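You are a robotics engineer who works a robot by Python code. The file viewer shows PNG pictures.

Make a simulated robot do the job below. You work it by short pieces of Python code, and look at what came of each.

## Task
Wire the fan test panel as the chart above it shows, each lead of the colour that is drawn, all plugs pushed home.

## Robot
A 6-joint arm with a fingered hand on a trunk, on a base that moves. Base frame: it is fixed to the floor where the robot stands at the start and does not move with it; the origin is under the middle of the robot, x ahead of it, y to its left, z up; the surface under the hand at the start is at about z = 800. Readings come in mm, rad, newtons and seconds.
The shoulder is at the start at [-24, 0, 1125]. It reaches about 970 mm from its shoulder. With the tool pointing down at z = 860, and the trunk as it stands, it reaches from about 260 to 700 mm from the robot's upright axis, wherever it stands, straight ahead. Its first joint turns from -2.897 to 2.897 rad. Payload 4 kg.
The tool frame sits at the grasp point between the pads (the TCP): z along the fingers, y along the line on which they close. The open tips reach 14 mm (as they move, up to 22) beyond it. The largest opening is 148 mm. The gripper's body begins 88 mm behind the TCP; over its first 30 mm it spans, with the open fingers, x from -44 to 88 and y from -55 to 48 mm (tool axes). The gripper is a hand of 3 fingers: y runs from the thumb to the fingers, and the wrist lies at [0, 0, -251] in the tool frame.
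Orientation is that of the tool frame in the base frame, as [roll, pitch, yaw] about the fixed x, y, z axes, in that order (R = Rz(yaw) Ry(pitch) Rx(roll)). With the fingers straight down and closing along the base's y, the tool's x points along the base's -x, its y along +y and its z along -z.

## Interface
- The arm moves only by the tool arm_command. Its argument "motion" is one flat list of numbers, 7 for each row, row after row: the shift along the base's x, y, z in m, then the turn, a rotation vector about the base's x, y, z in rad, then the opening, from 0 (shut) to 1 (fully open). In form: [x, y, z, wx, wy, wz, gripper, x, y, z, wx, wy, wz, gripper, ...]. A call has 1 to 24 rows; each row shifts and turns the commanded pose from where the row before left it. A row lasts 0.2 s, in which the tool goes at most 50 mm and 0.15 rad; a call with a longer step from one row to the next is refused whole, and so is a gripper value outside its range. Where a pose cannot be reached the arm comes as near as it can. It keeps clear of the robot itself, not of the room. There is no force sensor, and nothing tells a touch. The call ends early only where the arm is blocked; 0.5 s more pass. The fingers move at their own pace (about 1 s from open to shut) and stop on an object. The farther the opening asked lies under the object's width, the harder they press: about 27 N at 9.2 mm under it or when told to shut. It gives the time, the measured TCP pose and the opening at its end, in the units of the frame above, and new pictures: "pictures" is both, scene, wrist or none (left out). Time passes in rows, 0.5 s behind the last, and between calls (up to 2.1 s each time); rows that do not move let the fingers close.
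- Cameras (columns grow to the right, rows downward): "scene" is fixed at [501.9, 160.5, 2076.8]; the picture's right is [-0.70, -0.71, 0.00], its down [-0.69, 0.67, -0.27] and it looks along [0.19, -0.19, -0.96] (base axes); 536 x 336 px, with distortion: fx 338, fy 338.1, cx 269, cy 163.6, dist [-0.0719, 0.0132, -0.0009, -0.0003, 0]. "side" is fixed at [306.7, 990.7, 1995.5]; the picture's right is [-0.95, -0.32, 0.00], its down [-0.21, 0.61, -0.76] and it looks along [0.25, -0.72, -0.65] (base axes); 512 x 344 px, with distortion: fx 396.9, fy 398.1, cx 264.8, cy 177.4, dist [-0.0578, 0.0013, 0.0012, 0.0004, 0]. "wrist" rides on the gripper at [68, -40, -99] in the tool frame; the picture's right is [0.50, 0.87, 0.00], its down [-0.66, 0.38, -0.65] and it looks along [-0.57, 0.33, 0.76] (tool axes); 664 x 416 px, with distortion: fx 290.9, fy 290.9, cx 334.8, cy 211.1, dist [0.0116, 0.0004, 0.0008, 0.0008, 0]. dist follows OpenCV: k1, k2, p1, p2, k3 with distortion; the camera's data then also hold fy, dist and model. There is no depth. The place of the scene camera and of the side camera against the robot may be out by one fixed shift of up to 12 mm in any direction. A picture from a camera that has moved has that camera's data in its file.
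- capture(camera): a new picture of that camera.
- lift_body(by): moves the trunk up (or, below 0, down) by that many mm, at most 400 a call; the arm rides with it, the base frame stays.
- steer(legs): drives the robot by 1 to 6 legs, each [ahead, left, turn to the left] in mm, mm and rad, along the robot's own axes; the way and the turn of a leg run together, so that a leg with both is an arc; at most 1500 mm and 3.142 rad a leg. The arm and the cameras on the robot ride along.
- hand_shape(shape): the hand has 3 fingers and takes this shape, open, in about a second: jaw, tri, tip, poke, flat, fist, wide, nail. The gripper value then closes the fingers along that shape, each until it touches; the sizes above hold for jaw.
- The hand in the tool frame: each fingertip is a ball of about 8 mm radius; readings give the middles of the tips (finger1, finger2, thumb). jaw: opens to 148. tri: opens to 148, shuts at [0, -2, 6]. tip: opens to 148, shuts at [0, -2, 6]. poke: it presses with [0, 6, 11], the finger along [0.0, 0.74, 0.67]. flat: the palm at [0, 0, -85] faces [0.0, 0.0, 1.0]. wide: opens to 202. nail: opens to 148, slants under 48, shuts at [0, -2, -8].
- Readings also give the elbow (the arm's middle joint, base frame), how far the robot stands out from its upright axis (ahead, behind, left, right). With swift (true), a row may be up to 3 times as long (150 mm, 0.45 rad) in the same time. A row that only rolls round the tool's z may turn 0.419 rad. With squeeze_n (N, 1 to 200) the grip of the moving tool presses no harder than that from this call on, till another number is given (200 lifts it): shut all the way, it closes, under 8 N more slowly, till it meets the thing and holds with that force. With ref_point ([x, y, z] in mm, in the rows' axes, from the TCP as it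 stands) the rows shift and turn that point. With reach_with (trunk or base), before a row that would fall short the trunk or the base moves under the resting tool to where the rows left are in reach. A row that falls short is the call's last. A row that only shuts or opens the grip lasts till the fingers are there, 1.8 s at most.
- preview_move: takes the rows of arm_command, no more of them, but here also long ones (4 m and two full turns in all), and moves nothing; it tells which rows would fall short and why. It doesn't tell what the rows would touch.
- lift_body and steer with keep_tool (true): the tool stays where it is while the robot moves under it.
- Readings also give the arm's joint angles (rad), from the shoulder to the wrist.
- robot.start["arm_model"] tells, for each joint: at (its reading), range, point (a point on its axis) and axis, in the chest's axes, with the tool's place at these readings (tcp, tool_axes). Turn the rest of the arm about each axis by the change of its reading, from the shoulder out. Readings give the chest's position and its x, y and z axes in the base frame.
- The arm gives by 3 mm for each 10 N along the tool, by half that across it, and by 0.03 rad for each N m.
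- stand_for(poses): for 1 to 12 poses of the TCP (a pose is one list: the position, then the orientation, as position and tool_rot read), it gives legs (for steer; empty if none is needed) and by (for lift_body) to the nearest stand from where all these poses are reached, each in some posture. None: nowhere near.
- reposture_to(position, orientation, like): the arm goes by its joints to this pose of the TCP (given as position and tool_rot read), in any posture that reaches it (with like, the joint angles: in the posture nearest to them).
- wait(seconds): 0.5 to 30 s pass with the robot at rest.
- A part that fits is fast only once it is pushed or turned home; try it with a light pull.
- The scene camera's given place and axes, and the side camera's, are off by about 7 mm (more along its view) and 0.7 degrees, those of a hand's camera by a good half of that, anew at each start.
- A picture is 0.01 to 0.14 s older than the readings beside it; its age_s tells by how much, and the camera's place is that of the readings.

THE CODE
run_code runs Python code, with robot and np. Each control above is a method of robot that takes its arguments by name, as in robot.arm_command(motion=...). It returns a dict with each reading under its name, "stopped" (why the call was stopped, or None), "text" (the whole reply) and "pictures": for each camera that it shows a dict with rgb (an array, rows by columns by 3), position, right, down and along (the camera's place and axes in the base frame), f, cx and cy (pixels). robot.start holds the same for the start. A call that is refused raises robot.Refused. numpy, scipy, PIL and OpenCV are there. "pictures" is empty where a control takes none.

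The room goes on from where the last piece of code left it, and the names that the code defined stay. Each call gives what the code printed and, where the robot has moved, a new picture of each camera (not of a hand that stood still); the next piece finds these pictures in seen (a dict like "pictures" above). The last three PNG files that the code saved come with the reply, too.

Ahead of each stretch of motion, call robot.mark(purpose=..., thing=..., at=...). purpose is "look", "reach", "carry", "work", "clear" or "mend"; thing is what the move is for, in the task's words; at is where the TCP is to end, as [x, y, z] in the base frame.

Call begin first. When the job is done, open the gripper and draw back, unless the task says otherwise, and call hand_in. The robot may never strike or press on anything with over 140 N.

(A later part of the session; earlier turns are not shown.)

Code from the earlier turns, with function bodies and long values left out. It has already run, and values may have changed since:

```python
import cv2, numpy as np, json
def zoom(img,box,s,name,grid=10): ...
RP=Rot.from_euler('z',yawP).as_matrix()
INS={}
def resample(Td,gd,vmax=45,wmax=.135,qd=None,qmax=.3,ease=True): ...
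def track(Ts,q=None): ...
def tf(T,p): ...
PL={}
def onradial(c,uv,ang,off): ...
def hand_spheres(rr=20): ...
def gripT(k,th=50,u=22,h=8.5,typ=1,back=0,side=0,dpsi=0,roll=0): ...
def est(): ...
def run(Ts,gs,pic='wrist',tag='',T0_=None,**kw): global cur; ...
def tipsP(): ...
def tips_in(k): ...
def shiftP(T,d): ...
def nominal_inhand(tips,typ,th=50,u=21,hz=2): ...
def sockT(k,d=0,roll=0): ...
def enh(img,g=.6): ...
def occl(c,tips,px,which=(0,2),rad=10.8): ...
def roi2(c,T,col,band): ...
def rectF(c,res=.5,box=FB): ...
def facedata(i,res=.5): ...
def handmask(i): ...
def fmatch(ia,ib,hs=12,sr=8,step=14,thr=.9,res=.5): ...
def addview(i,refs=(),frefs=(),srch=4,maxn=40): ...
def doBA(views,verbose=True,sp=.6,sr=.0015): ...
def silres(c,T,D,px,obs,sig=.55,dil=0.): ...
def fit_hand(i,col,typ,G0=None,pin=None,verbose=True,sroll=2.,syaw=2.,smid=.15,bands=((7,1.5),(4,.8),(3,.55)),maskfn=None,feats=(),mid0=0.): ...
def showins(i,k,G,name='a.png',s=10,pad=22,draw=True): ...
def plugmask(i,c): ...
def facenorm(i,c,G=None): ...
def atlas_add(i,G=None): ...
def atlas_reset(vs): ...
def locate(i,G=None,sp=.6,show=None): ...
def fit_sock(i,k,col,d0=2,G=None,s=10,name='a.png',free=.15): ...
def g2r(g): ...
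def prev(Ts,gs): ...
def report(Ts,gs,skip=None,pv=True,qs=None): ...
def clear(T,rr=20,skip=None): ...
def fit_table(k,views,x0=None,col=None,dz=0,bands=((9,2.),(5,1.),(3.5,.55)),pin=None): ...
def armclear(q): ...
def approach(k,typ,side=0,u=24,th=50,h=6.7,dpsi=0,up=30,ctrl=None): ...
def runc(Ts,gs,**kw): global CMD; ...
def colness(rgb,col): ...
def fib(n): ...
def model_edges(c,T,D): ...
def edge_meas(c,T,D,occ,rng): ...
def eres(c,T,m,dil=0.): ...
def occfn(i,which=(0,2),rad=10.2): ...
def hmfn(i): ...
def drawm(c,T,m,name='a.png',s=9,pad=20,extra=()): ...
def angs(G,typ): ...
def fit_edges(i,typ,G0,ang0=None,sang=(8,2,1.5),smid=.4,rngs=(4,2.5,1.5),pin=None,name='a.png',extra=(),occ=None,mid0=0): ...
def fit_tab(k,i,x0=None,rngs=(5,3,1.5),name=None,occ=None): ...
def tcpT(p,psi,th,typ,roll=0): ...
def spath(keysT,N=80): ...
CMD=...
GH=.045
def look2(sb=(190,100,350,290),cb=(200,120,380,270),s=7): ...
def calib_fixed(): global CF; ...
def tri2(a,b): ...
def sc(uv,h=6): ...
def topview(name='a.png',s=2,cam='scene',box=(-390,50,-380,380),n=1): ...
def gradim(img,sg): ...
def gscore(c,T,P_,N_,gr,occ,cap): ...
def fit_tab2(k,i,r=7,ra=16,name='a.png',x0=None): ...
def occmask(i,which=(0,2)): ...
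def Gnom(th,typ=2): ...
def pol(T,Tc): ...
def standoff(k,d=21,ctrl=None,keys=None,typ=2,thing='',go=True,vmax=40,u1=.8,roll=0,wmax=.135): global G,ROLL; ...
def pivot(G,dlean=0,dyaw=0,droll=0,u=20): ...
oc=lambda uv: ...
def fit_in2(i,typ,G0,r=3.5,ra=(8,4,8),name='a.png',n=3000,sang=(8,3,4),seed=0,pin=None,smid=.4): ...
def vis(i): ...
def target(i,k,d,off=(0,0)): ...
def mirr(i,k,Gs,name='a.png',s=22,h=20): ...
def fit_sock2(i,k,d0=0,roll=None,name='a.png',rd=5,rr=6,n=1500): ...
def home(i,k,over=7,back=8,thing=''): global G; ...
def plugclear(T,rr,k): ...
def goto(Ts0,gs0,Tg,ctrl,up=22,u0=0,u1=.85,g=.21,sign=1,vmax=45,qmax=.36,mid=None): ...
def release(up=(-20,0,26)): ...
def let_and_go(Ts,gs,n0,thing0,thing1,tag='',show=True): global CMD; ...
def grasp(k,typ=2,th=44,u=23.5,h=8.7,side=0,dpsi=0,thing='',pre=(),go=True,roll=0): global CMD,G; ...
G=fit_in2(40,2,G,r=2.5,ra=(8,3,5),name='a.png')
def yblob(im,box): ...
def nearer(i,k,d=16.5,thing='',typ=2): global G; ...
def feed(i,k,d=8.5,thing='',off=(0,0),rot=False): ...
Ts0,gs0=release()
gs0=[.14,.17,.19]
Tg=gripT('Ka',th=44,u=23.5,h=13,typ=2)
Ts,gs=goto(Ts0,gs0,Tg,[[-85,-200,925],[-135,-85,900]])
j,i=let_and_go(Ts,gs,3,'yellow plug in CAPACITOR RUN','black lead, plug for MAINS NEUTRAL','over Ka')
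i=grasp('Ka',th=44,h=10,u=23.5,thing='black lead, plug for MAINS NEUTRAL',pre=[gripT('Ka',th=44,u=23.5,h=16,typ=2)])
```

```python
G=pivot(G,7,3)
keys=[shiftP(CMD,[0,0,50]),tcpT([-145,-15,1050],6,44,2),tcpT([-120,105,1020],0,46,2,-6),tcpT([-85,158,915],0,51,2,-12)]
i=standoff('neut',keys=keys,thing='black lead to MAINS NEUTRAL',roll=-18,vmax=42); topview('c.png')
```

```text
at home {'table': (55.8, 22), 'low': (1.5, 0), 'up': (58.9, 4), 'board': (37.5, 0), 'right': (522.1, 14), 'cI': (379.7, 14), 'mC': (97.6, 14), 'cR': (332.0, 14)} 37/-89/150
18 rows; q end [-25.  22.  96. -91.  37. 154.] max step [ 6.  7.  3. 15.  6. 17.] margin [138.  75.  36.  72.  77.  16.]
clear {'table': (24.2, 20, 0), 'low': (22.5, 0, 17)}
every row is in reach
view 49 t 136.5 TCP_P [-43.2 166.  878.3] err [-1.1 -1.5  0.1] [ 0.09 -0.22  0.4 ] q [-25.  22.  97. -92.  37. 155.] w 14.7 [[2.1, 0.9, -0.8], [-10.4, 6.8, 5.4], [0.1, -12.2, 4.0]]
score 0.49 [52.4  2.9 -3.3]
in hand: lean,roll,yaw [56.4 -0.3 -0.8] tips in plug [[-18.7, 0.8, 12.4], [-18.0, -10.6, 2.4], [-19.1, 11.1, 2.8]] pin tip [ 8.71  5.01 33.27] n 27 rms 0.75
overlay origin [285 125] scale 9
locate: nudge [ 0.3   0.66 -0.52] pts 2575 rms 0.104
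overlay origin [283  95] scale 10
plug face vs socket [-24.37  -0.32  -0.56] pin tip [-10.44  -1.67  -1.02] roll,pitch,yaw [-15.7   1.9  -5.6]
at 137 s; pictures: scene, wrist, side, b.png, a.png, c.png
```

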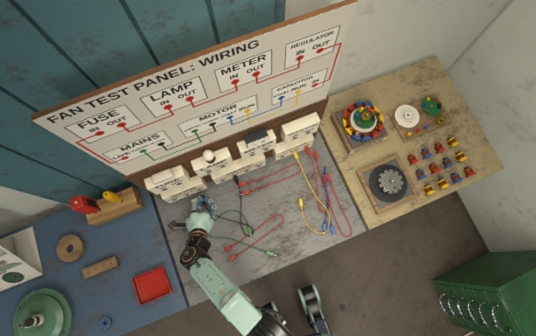

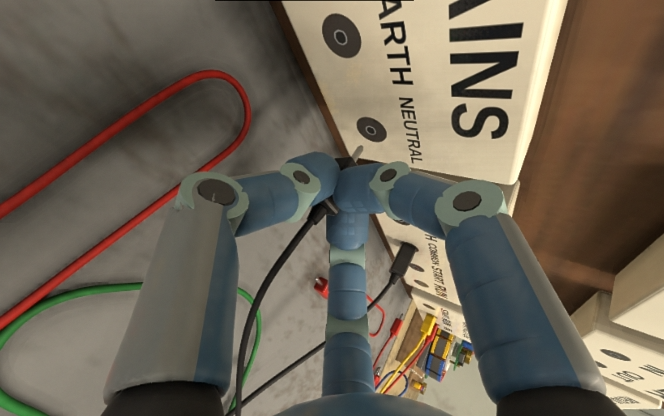

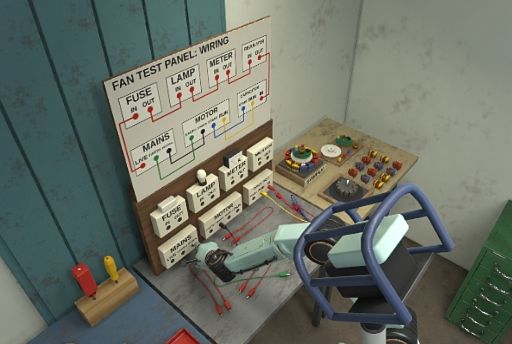

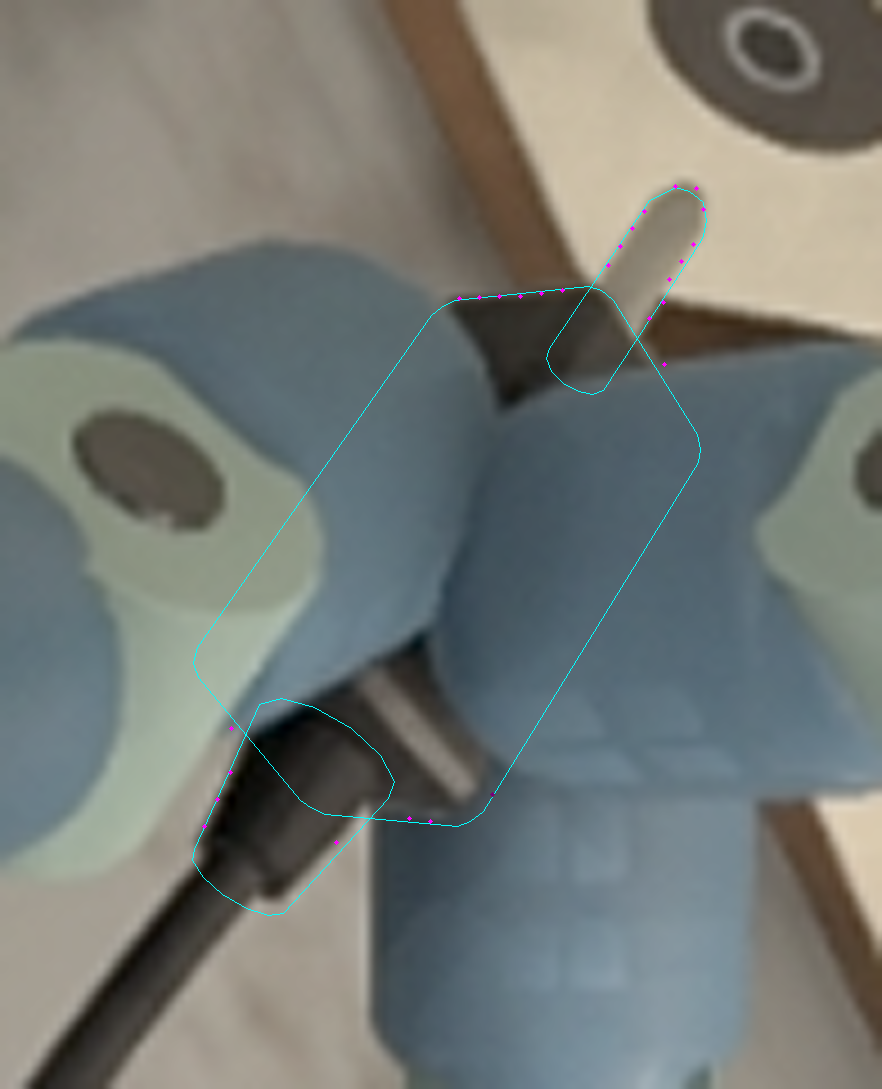

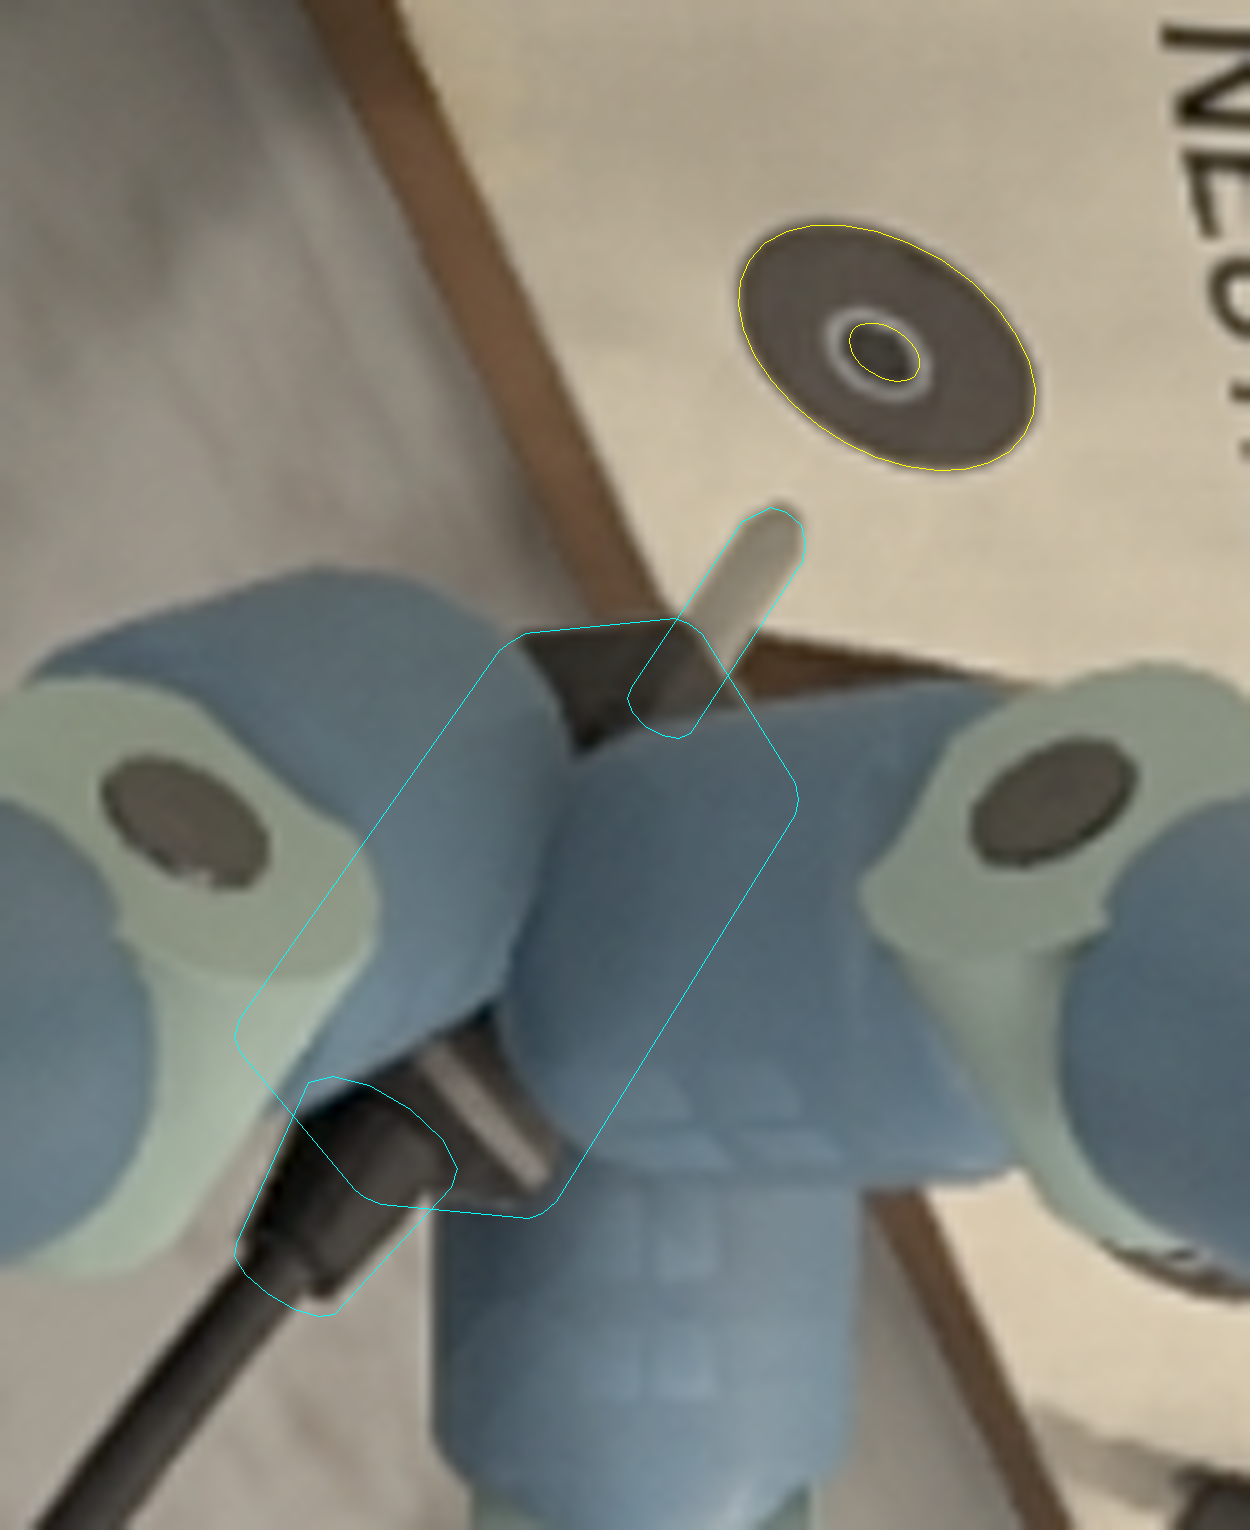

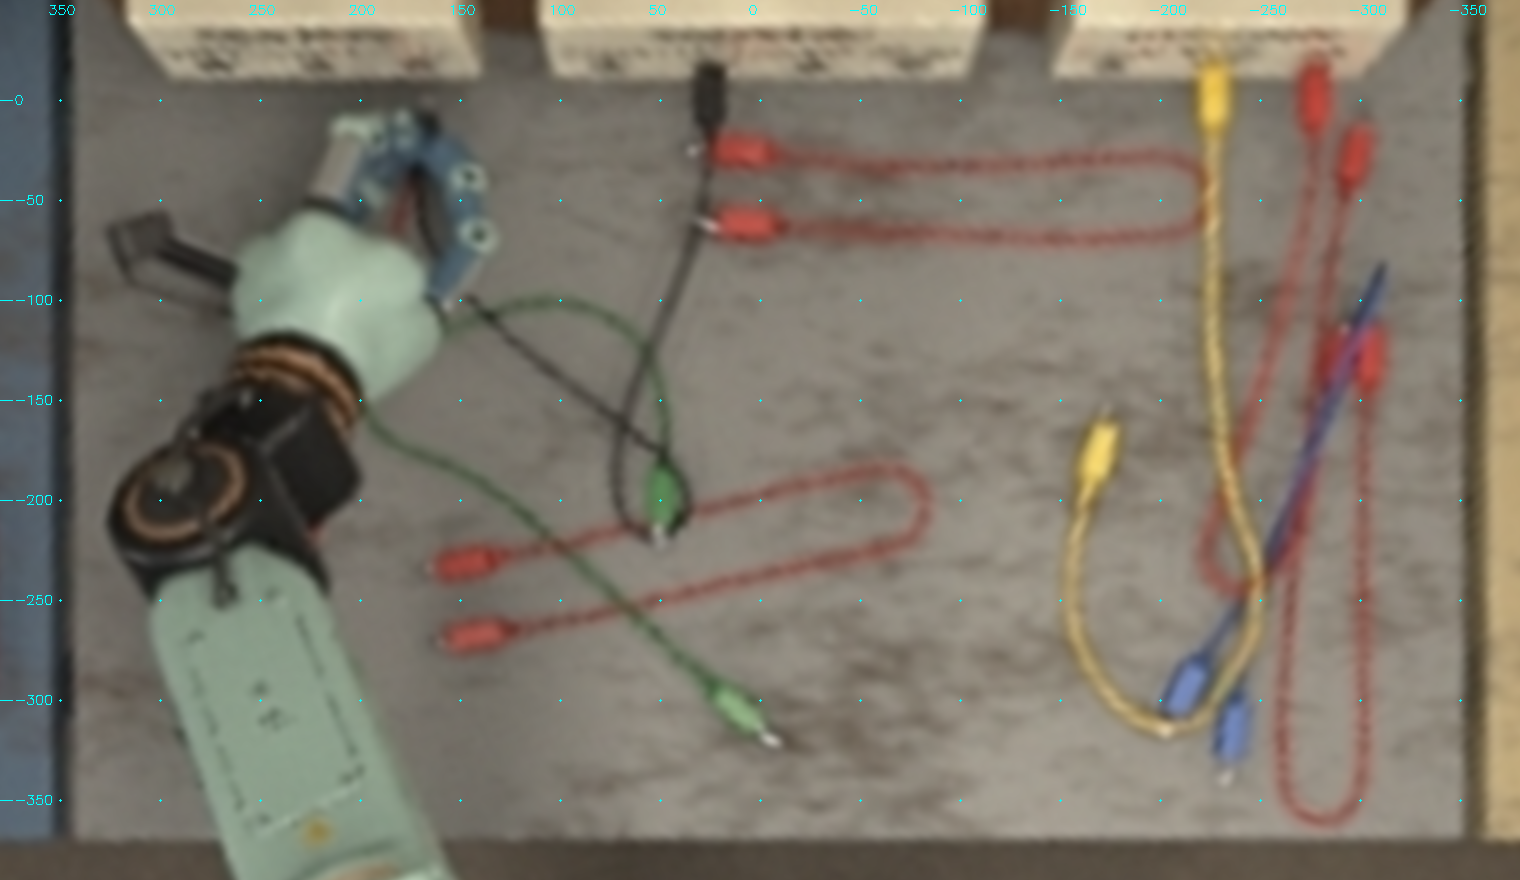

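```python
def avg(cam,n=4): return np.mean([robot.capture(camera=cam)['pictures'][cam]['rgb'].astype(float) for _ in range(n)],0).astype(np.uint8)
a=avg('scene'); b=avg('side')
zoom(enh(a,.8),(205,185,285,265),13,'a.png'); zoom(enh(b,.8),(200,215,300,295),11,'b.png')
```

```text
at 137 s; pictures: a.png, b.png
```

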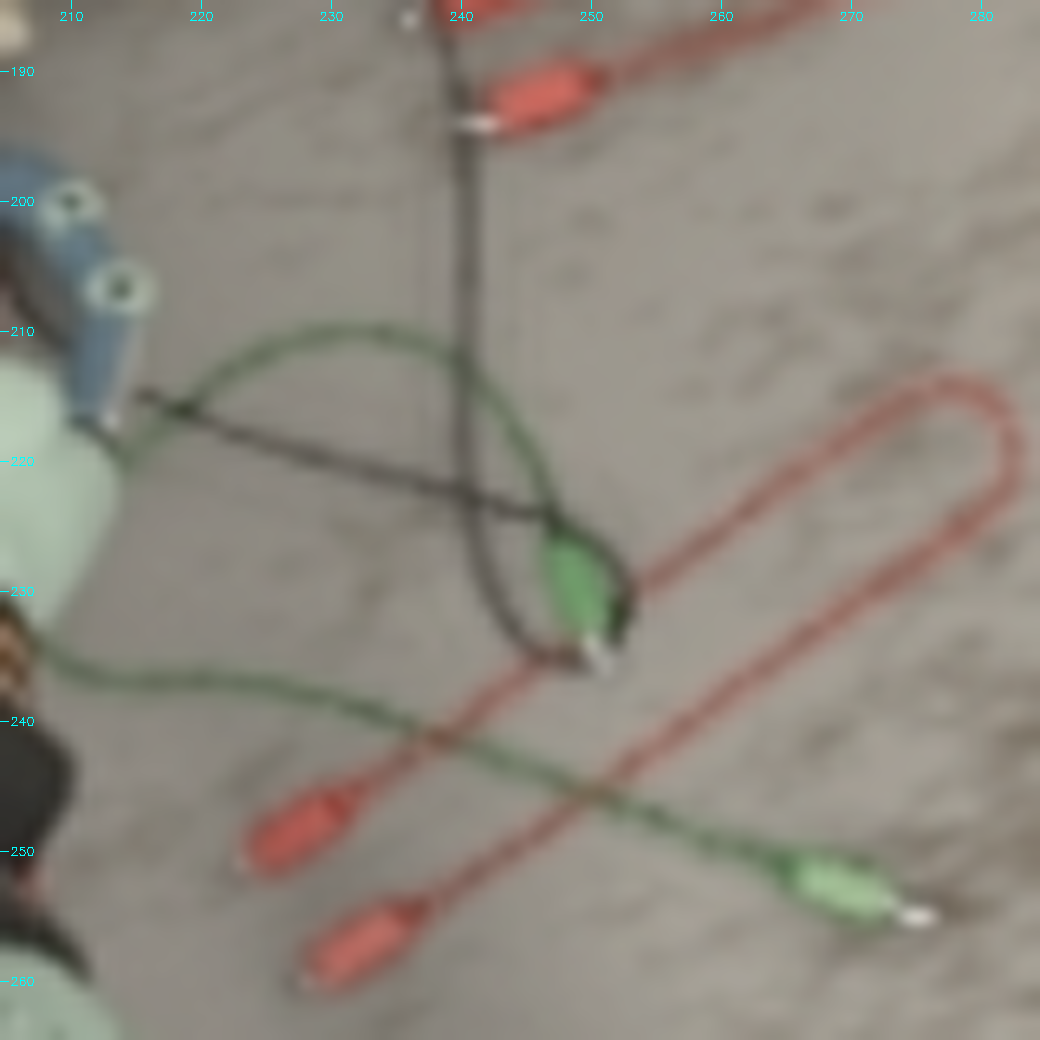

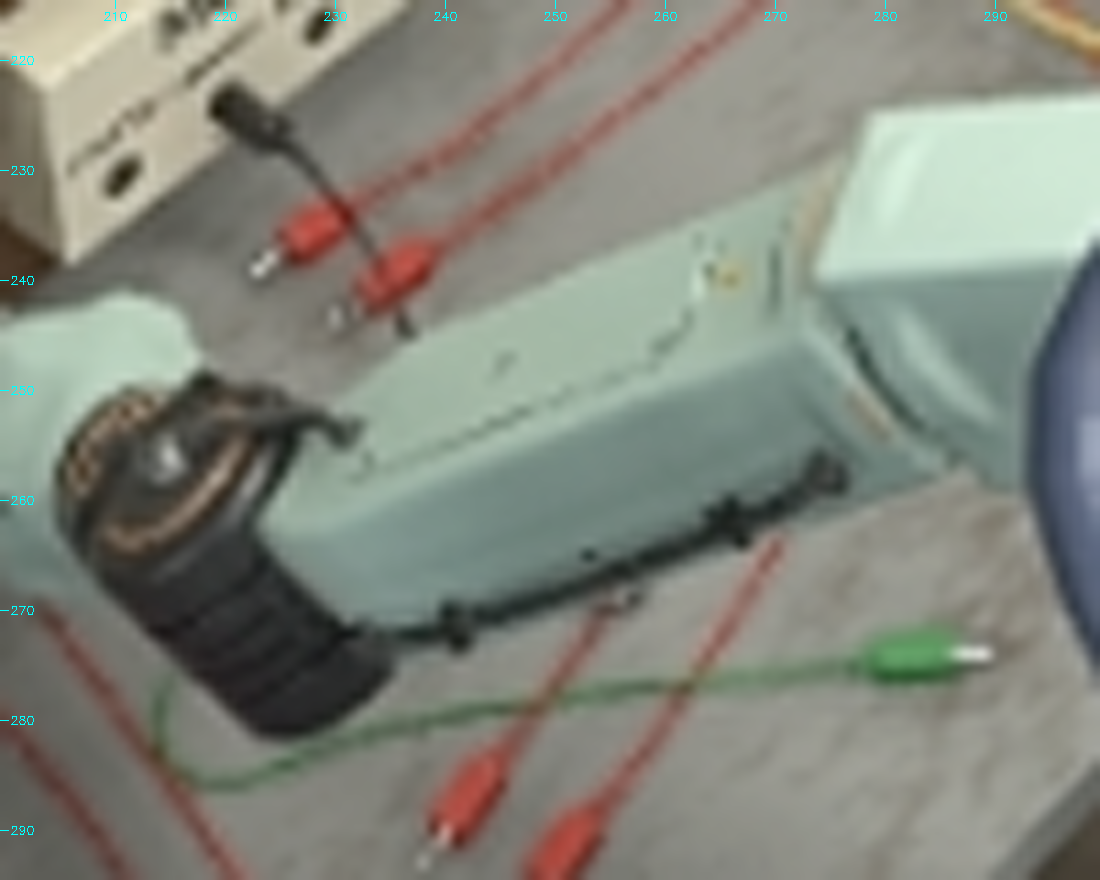

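```python
keys=[CMD,tcpT([-140,155,915],0,48,2,-16),tcpT([-240,140,1000],0,42,2,-12),tcpT([-240,140,1130],0,48,2,-10)]
Td=spath(keys); Ts,_=resample(Td,np.zeros(len(Td)),vmax=38,qd=track(Td)); gs=[GH]*len(Ts)
if report(Ts,gs):
    robot.mark(purpose='mend',thing='black lead: slip its loop off the green plug',at=Ts[-1][:3,3].tolist())
    i=runc(Ts,gs,tag='black up'); a=avg('scene',2); b=avg('side',2); zoom(enh(a,.8),(190,165,300,275),9,'a.png'); zoom(enh(b,.8),(180,170,310,310),8,'b.png')
```

```text
11 rows; q end [-36. -19. 105. -50.  53. 109.] max step [2. 6. 6. 7. 4. 6.] margin [128.  65.  28.  73.  62.  19.]
clear {}
every row is in reach
view 50 t 139.2 TCP_P [-241.6  138.5 1129.2] err [-1.6 -1.5 -0.8] [-0.03 -0.35  0.42] q [-36. -19. 106. -50.  52. 109.] w 14.9 [[2.6, 1.0, -0.3], [-10.4, 6.8, 5.4], [0.1, -12.2, 4.0]]
at 139 s; pictures: scene, wrist, side, a.png, b.png
```

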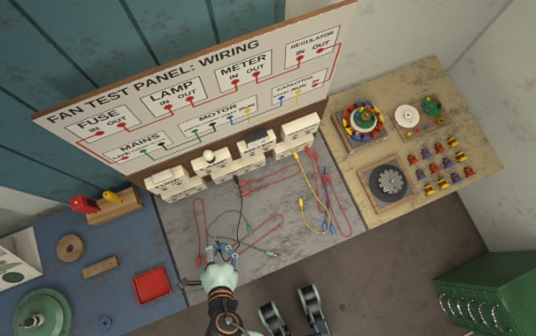

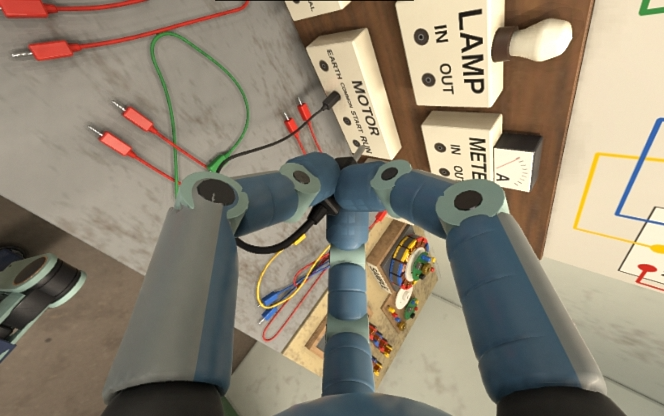

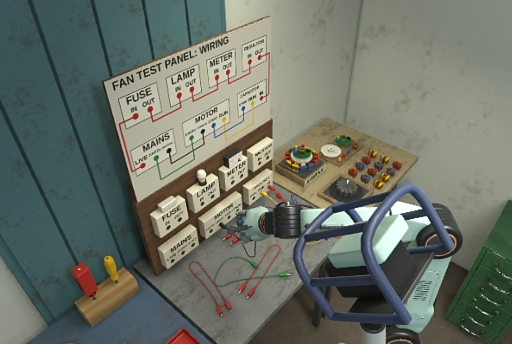

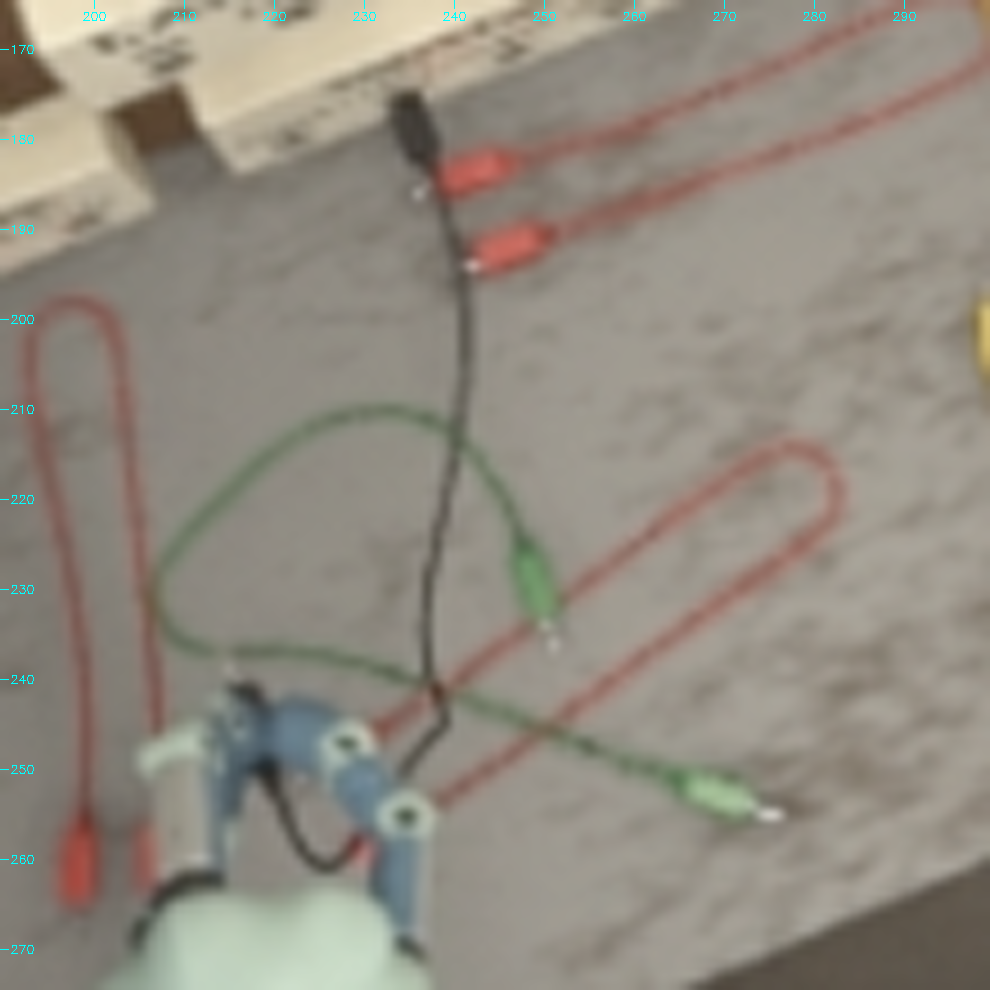

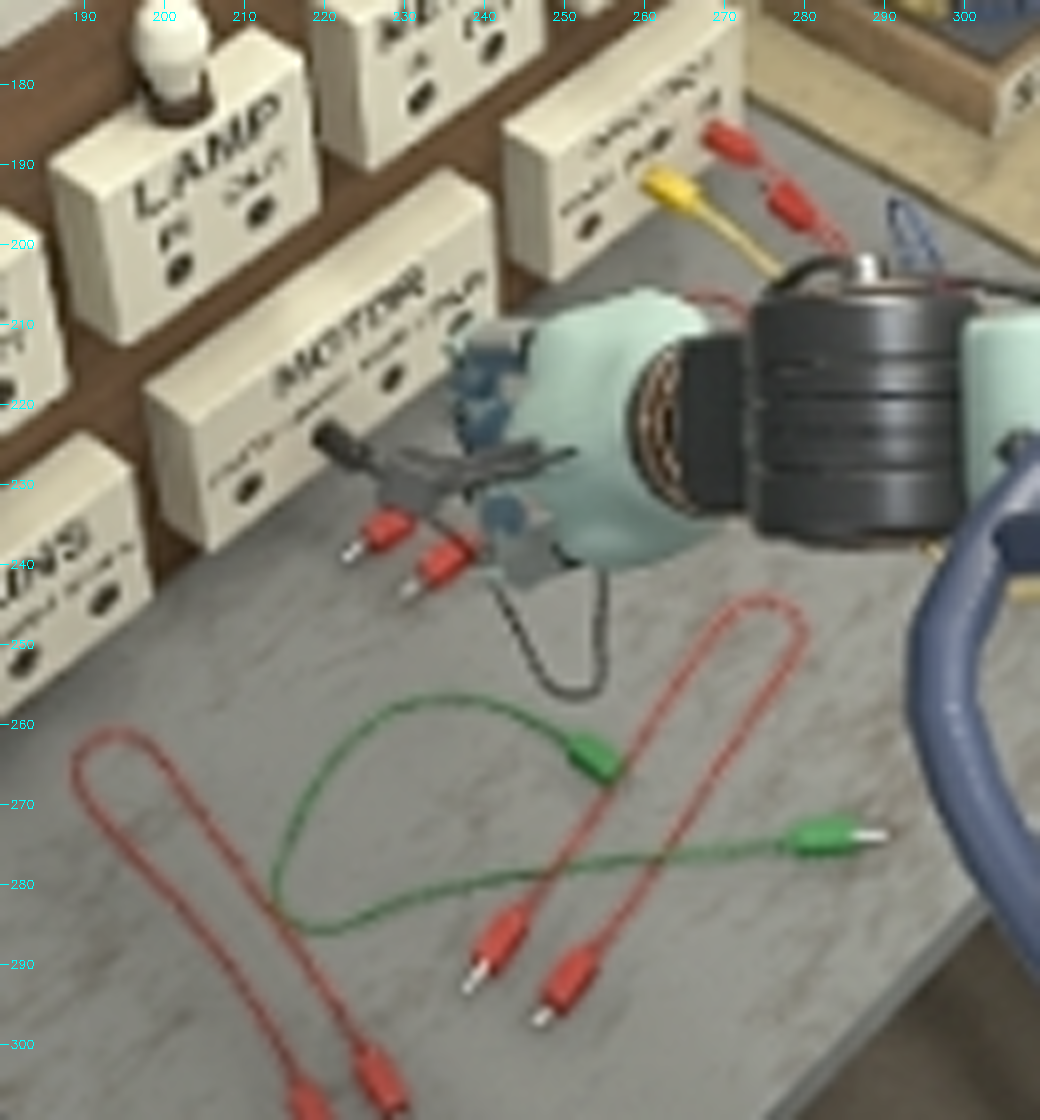

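```python
G=fit_in2(50,2,G,r=1.5,ra=(4,3,4),name=None)
keys=[tcpT([-200,215,1065],0,46,2,-14),tcpT([-120,215,945],0,50,2,-17),tcpT([-72,178,888],0,55,2,-18)]
i=standoff('neut',d=18,keys=keys,thing='black lead to MAINS NEUTRAL',roll=-18,vmax=40); topview('c.png')
```

```text
score 0.47 [55.5  3.3 -0.2]
in hand: lean,roll,yaw [54.2  0.7 -0.7] tips in plug [[-18.0, 0.9, 13.0], [-18.4, -10.5, 2.8], [-19.5, 11.2, 3.5]] pin tip [ 9.39  5.65 33.29] n 26 rms 0.70
at home {'table': (55.2, 22), 'low': (0.0, 0), 'up': (59.4, 4), 'board': (36.0, 0), 'right': (516.1, 14), 'cI': (373.4, 14), 'mC': (90.6, 14), 'cR': (325.6, 14)} 32/-94/150
13 rows; q end [-23.  21.  98. -96.  33. 154.] max step [ 4.  5.  3. 11.  4.  9.] margin [122.  68.  43.  64.  59.  14.]
clear {'low': (18.0, 0, 12)}
every row is in reach
view 51 t 142.4 TCP_P [-40.  163.7 878. ] err [-2.6 -2.  -0.1] [-0.17 -0.41  0.45] q [-23.  21.  99. -99.  32. 156.] w 14.8 [[2.6, 1.0, -0.3], [-10.4, 6.8, 5.4], [0.1, -12.2, 4.0]]
score 0.49 [57.   0.6 -1. ]
in hand: lean,roll,yaw [58.4  0.9 -0. ] tips in plug [[-19.0, 0.8, 13.0], [-18.5, -10.6, 2.7], [-19.9, 11.1, 3.4]] pin tip [ 7.56  5.02 34.59] n 25 rms 0.84
overlay origin [286 125] scale 9
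locate: nudge [0.94 0.86 0.2 ] pts 3572 rms 0.112
overlay origin [284 101] scale 10
plug face vs socket [-19.56  -1.59  -0.92] pin tip [-5.59 -1.96 -1.73] roll,pitch,yaw [-18.4   3.3  -1.5]
at 142 s; pictures: scene, wrist, side, b.png, a.png, c.png
```

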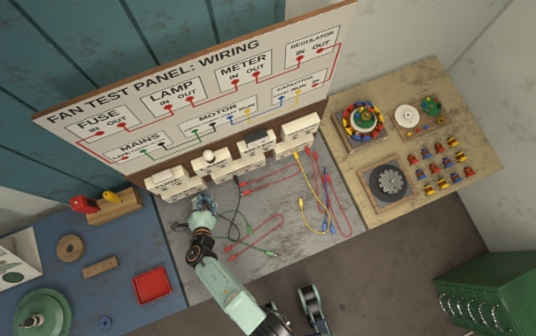

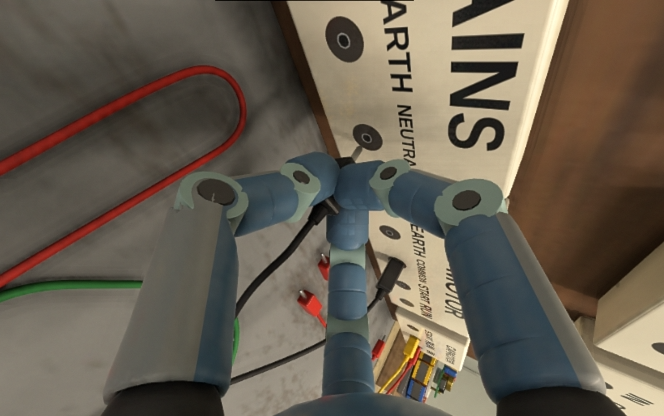

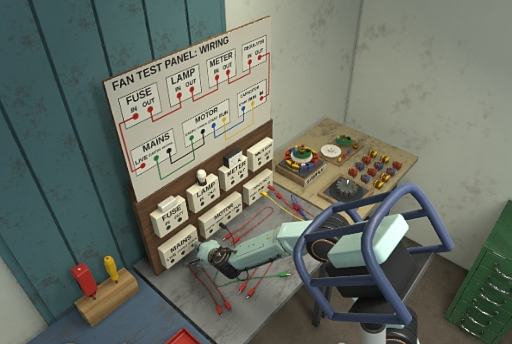

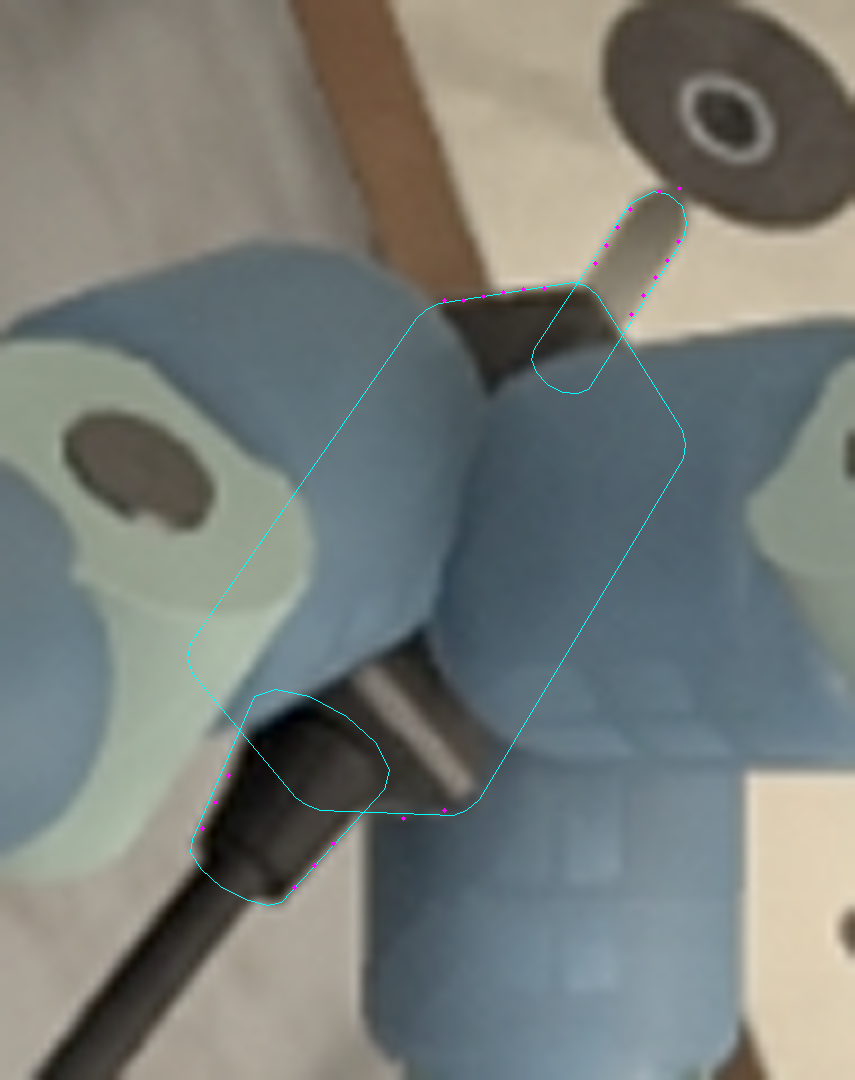

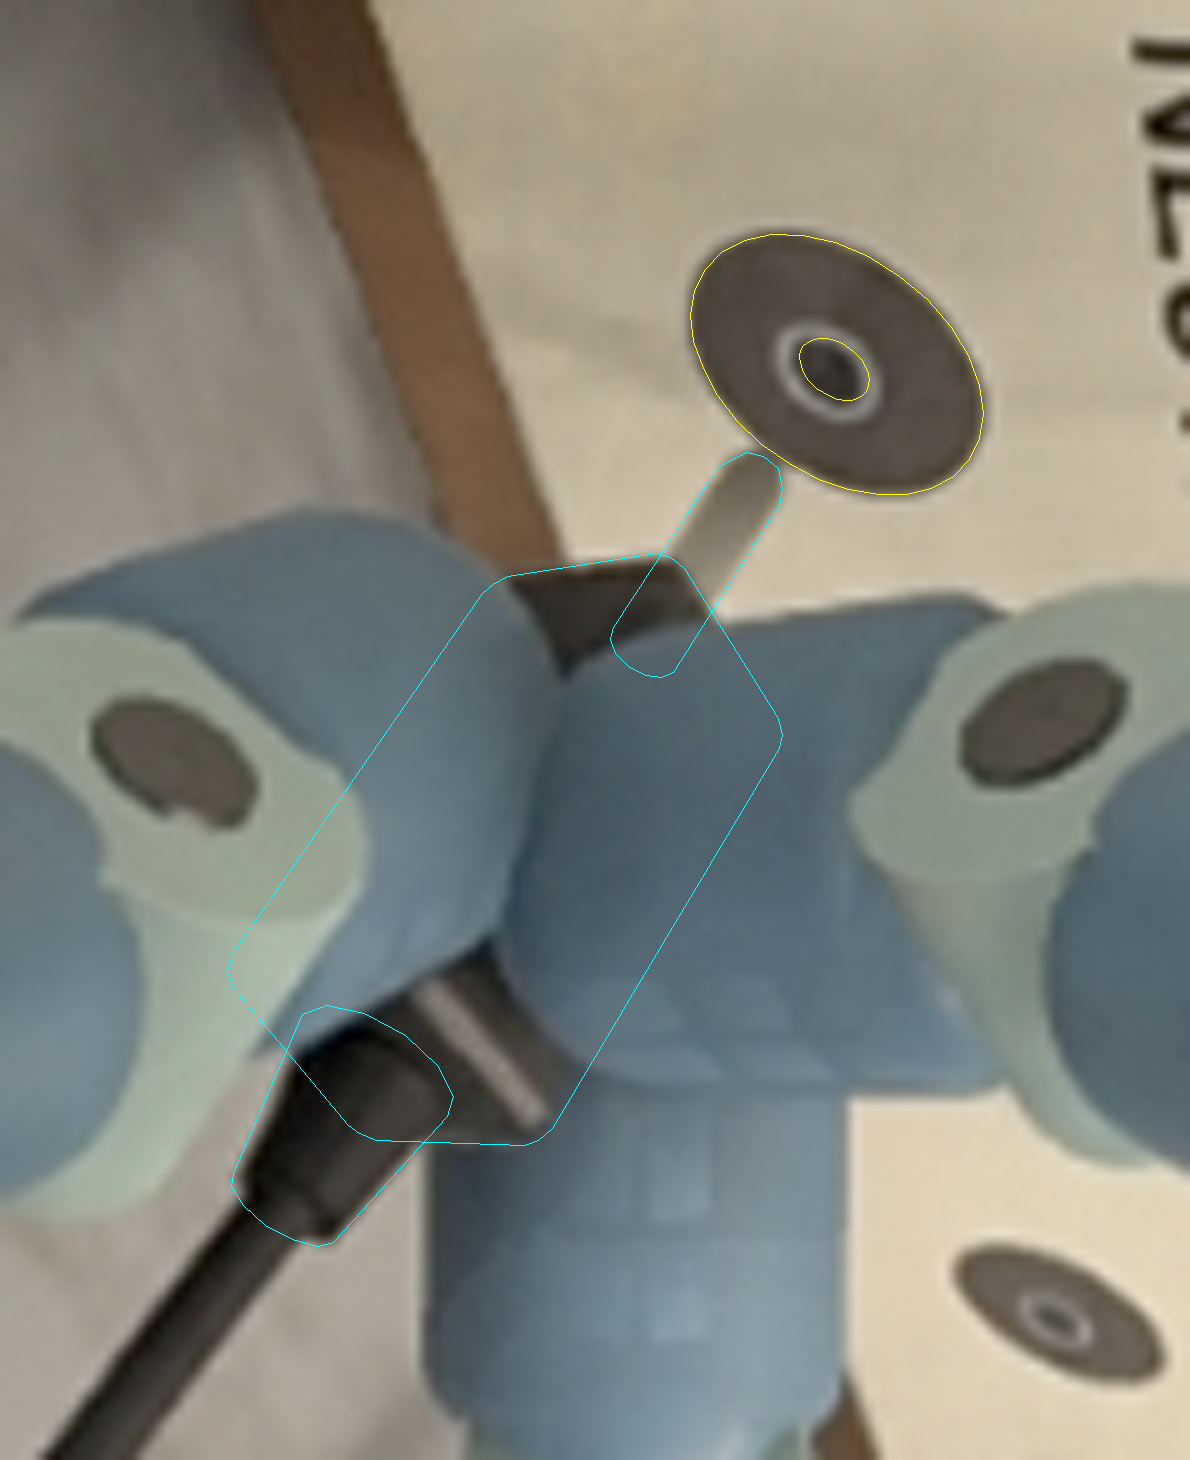

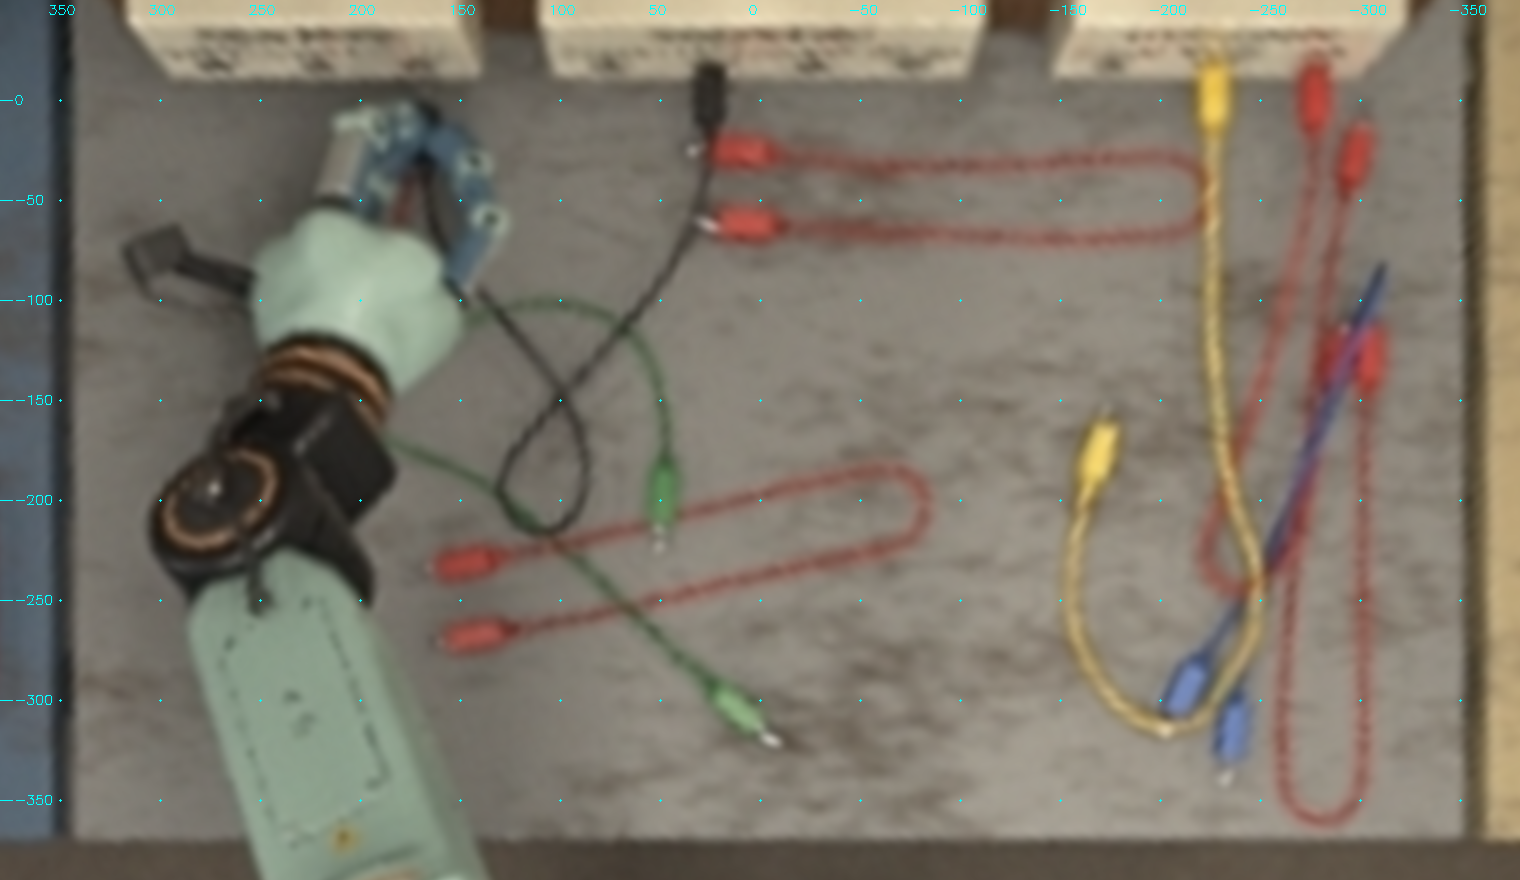

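```python
i=nearer(51,'neut',thing='black lead to MAINS NEUTRAL')
```

```text
2 rows; q end [ -23.   21.  100. -107.   33.  164.] max step [0. 0. 1. 5. 0. 5.] margin [141.  97.  47.  57.  82.   8.]
clear {'low': (16.3, 0, 1)}
every row is in reach
view 52 t 143.3 TCP_P [-35.5 164.7 877.6] err [-0.4 -2.1 -0.4] [-0.01 -0.43  0.11] q [ -23.   21.  101. -109.   33.  166.] w 15.2 [[2.6, 1.0, -0.3], [-10.4, 6.8, 5.4], [0.1, -12.2, 4.0]]
locate: nudge [-0.16  1.07 -0.2 ] pts 3675 rms 0.113
score 0.45 [56.5  1.2 -0.8]
in hand: lean,roll,yaw [59.6 -0.5  1. ] tips in plug [[-19.6, 1.1, 12.5], [-18.7, -10.5, 2.5], [-20.5, 11.1, 2.7]] pin tip [ 7.2   5.41 35.  ] n 21 rms 0.59
overlay origin [293 118] scale 9
plug face vs socket [-15.15  -0.2   -0.51] pin tip [-1.16 -0.6  -0.73] roll,pitch,yaw [-16.4   0.9  -1.6]
at 143 s; pictures: scene, wrist, side, a.png, b.png
```

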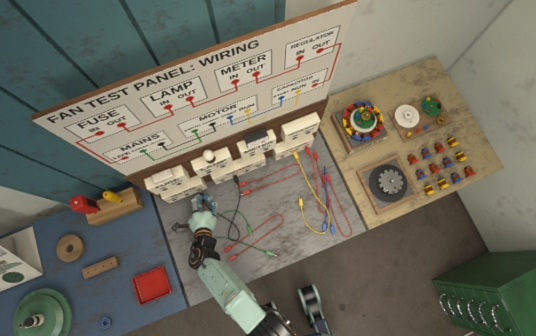

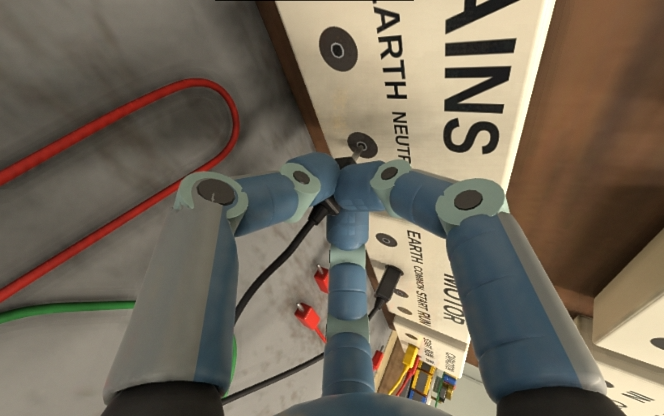

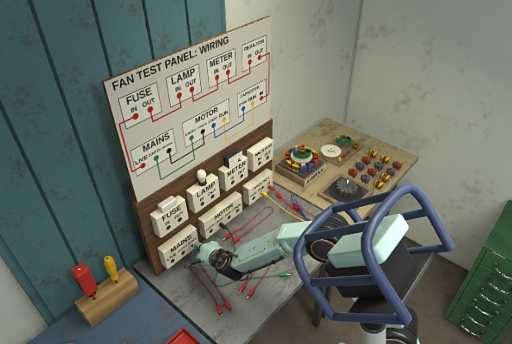

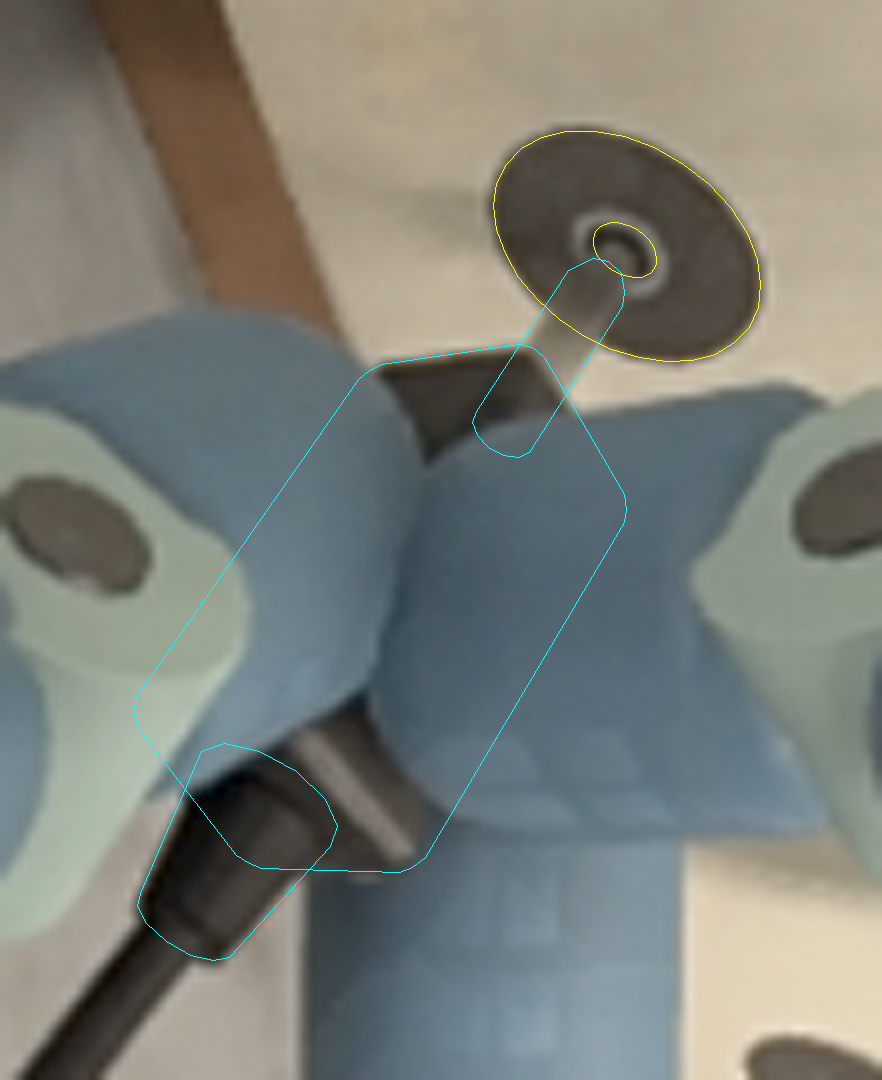

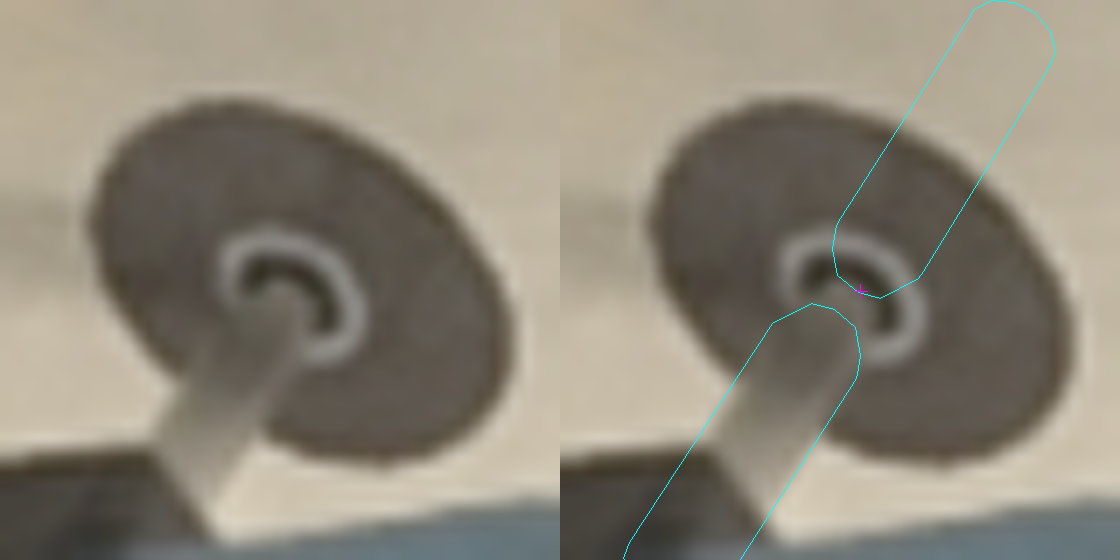

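```python
def feed_home(i,k,off=(0,0),thing=''):
    e0=(est()[:3,3]-CMD[:3,3])@RP
    j=feed(i,k,thing=thing,off=off)
    if j is None: return None
    E=np.linalg.inv(sockT(k))@vis(j)@G; lag=((est()[:3,3]-CMD[:3,3])@RP-e0)[0]
    G2=fit_in2(j,2,G,r=1.5,ra=(4,3,4),name=None,n=1000); E2=np.linalg.inv(sockT(k))@vis(j)@G2; tip=tf(E2,[14,0,0]); print('lag %.1f'%lag,'tip now',np.round(tip,1))
    if lag<-2.6 or tip[0]<2.5 or np.hypot(*tip[1:])>2: print('not sure that it is in'); return j
    return home(j,k,over=7+min(lag,0)*.7,back=8.5,thing='push home, light pull: '+thing)
i=feed_home(52,'neut',off=(-.35,-.45),thing='black lead into MAINS NEUTRAL')
```

```text
4 rows; q end [ -23.   22.   99. -106.   32.  163.] max step [0. 0. 1. 2. 0. 2.] margin [141.  96.  47.  57.  82.   8.]
clear {'low': (9.6, 0, 3)}
every row is in reach
view 53 t 144.6 TCP_P [-31.5 164.9 878.5] err [-3.1 -2.   0.2] [-0.03 -0.38  0.19] q [ -23.   22.  100. -108.   32.  165.] w 15.1 [[1.6, 0.7, -0.5], [-10.4, 6.8, 5.4], [0.1, -12.2, 4.0]]
locate: nudge [ 0.59  1.66 -0.05] pts 3559 rms 0.115
overlay origin [293 125] scale 9
plug face vs socket [-10.41   0.67   0.52] pin tip [3.58 0.28 0.29] roll,pitch,yaw [-16.5   1.   -1.6]
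score 0.42 [60.1 -1.2  0.3]
in hand: lean,roll,yaw [63.4 -3.5  2.1] tips in plug [[-20.9, 1.1, 12.1], [-18.5, -10.7, 3.6], [-20.7, 11.0, 2.5]] pin tip [ 4.88  4.46 36.1 ] n 23 rms 0.62
lag -1.9 tip now [ 3.2 -0.8 -2.2]
not sure that it is in
at 145 s; pictures: scene, wrist, side, a.png
```

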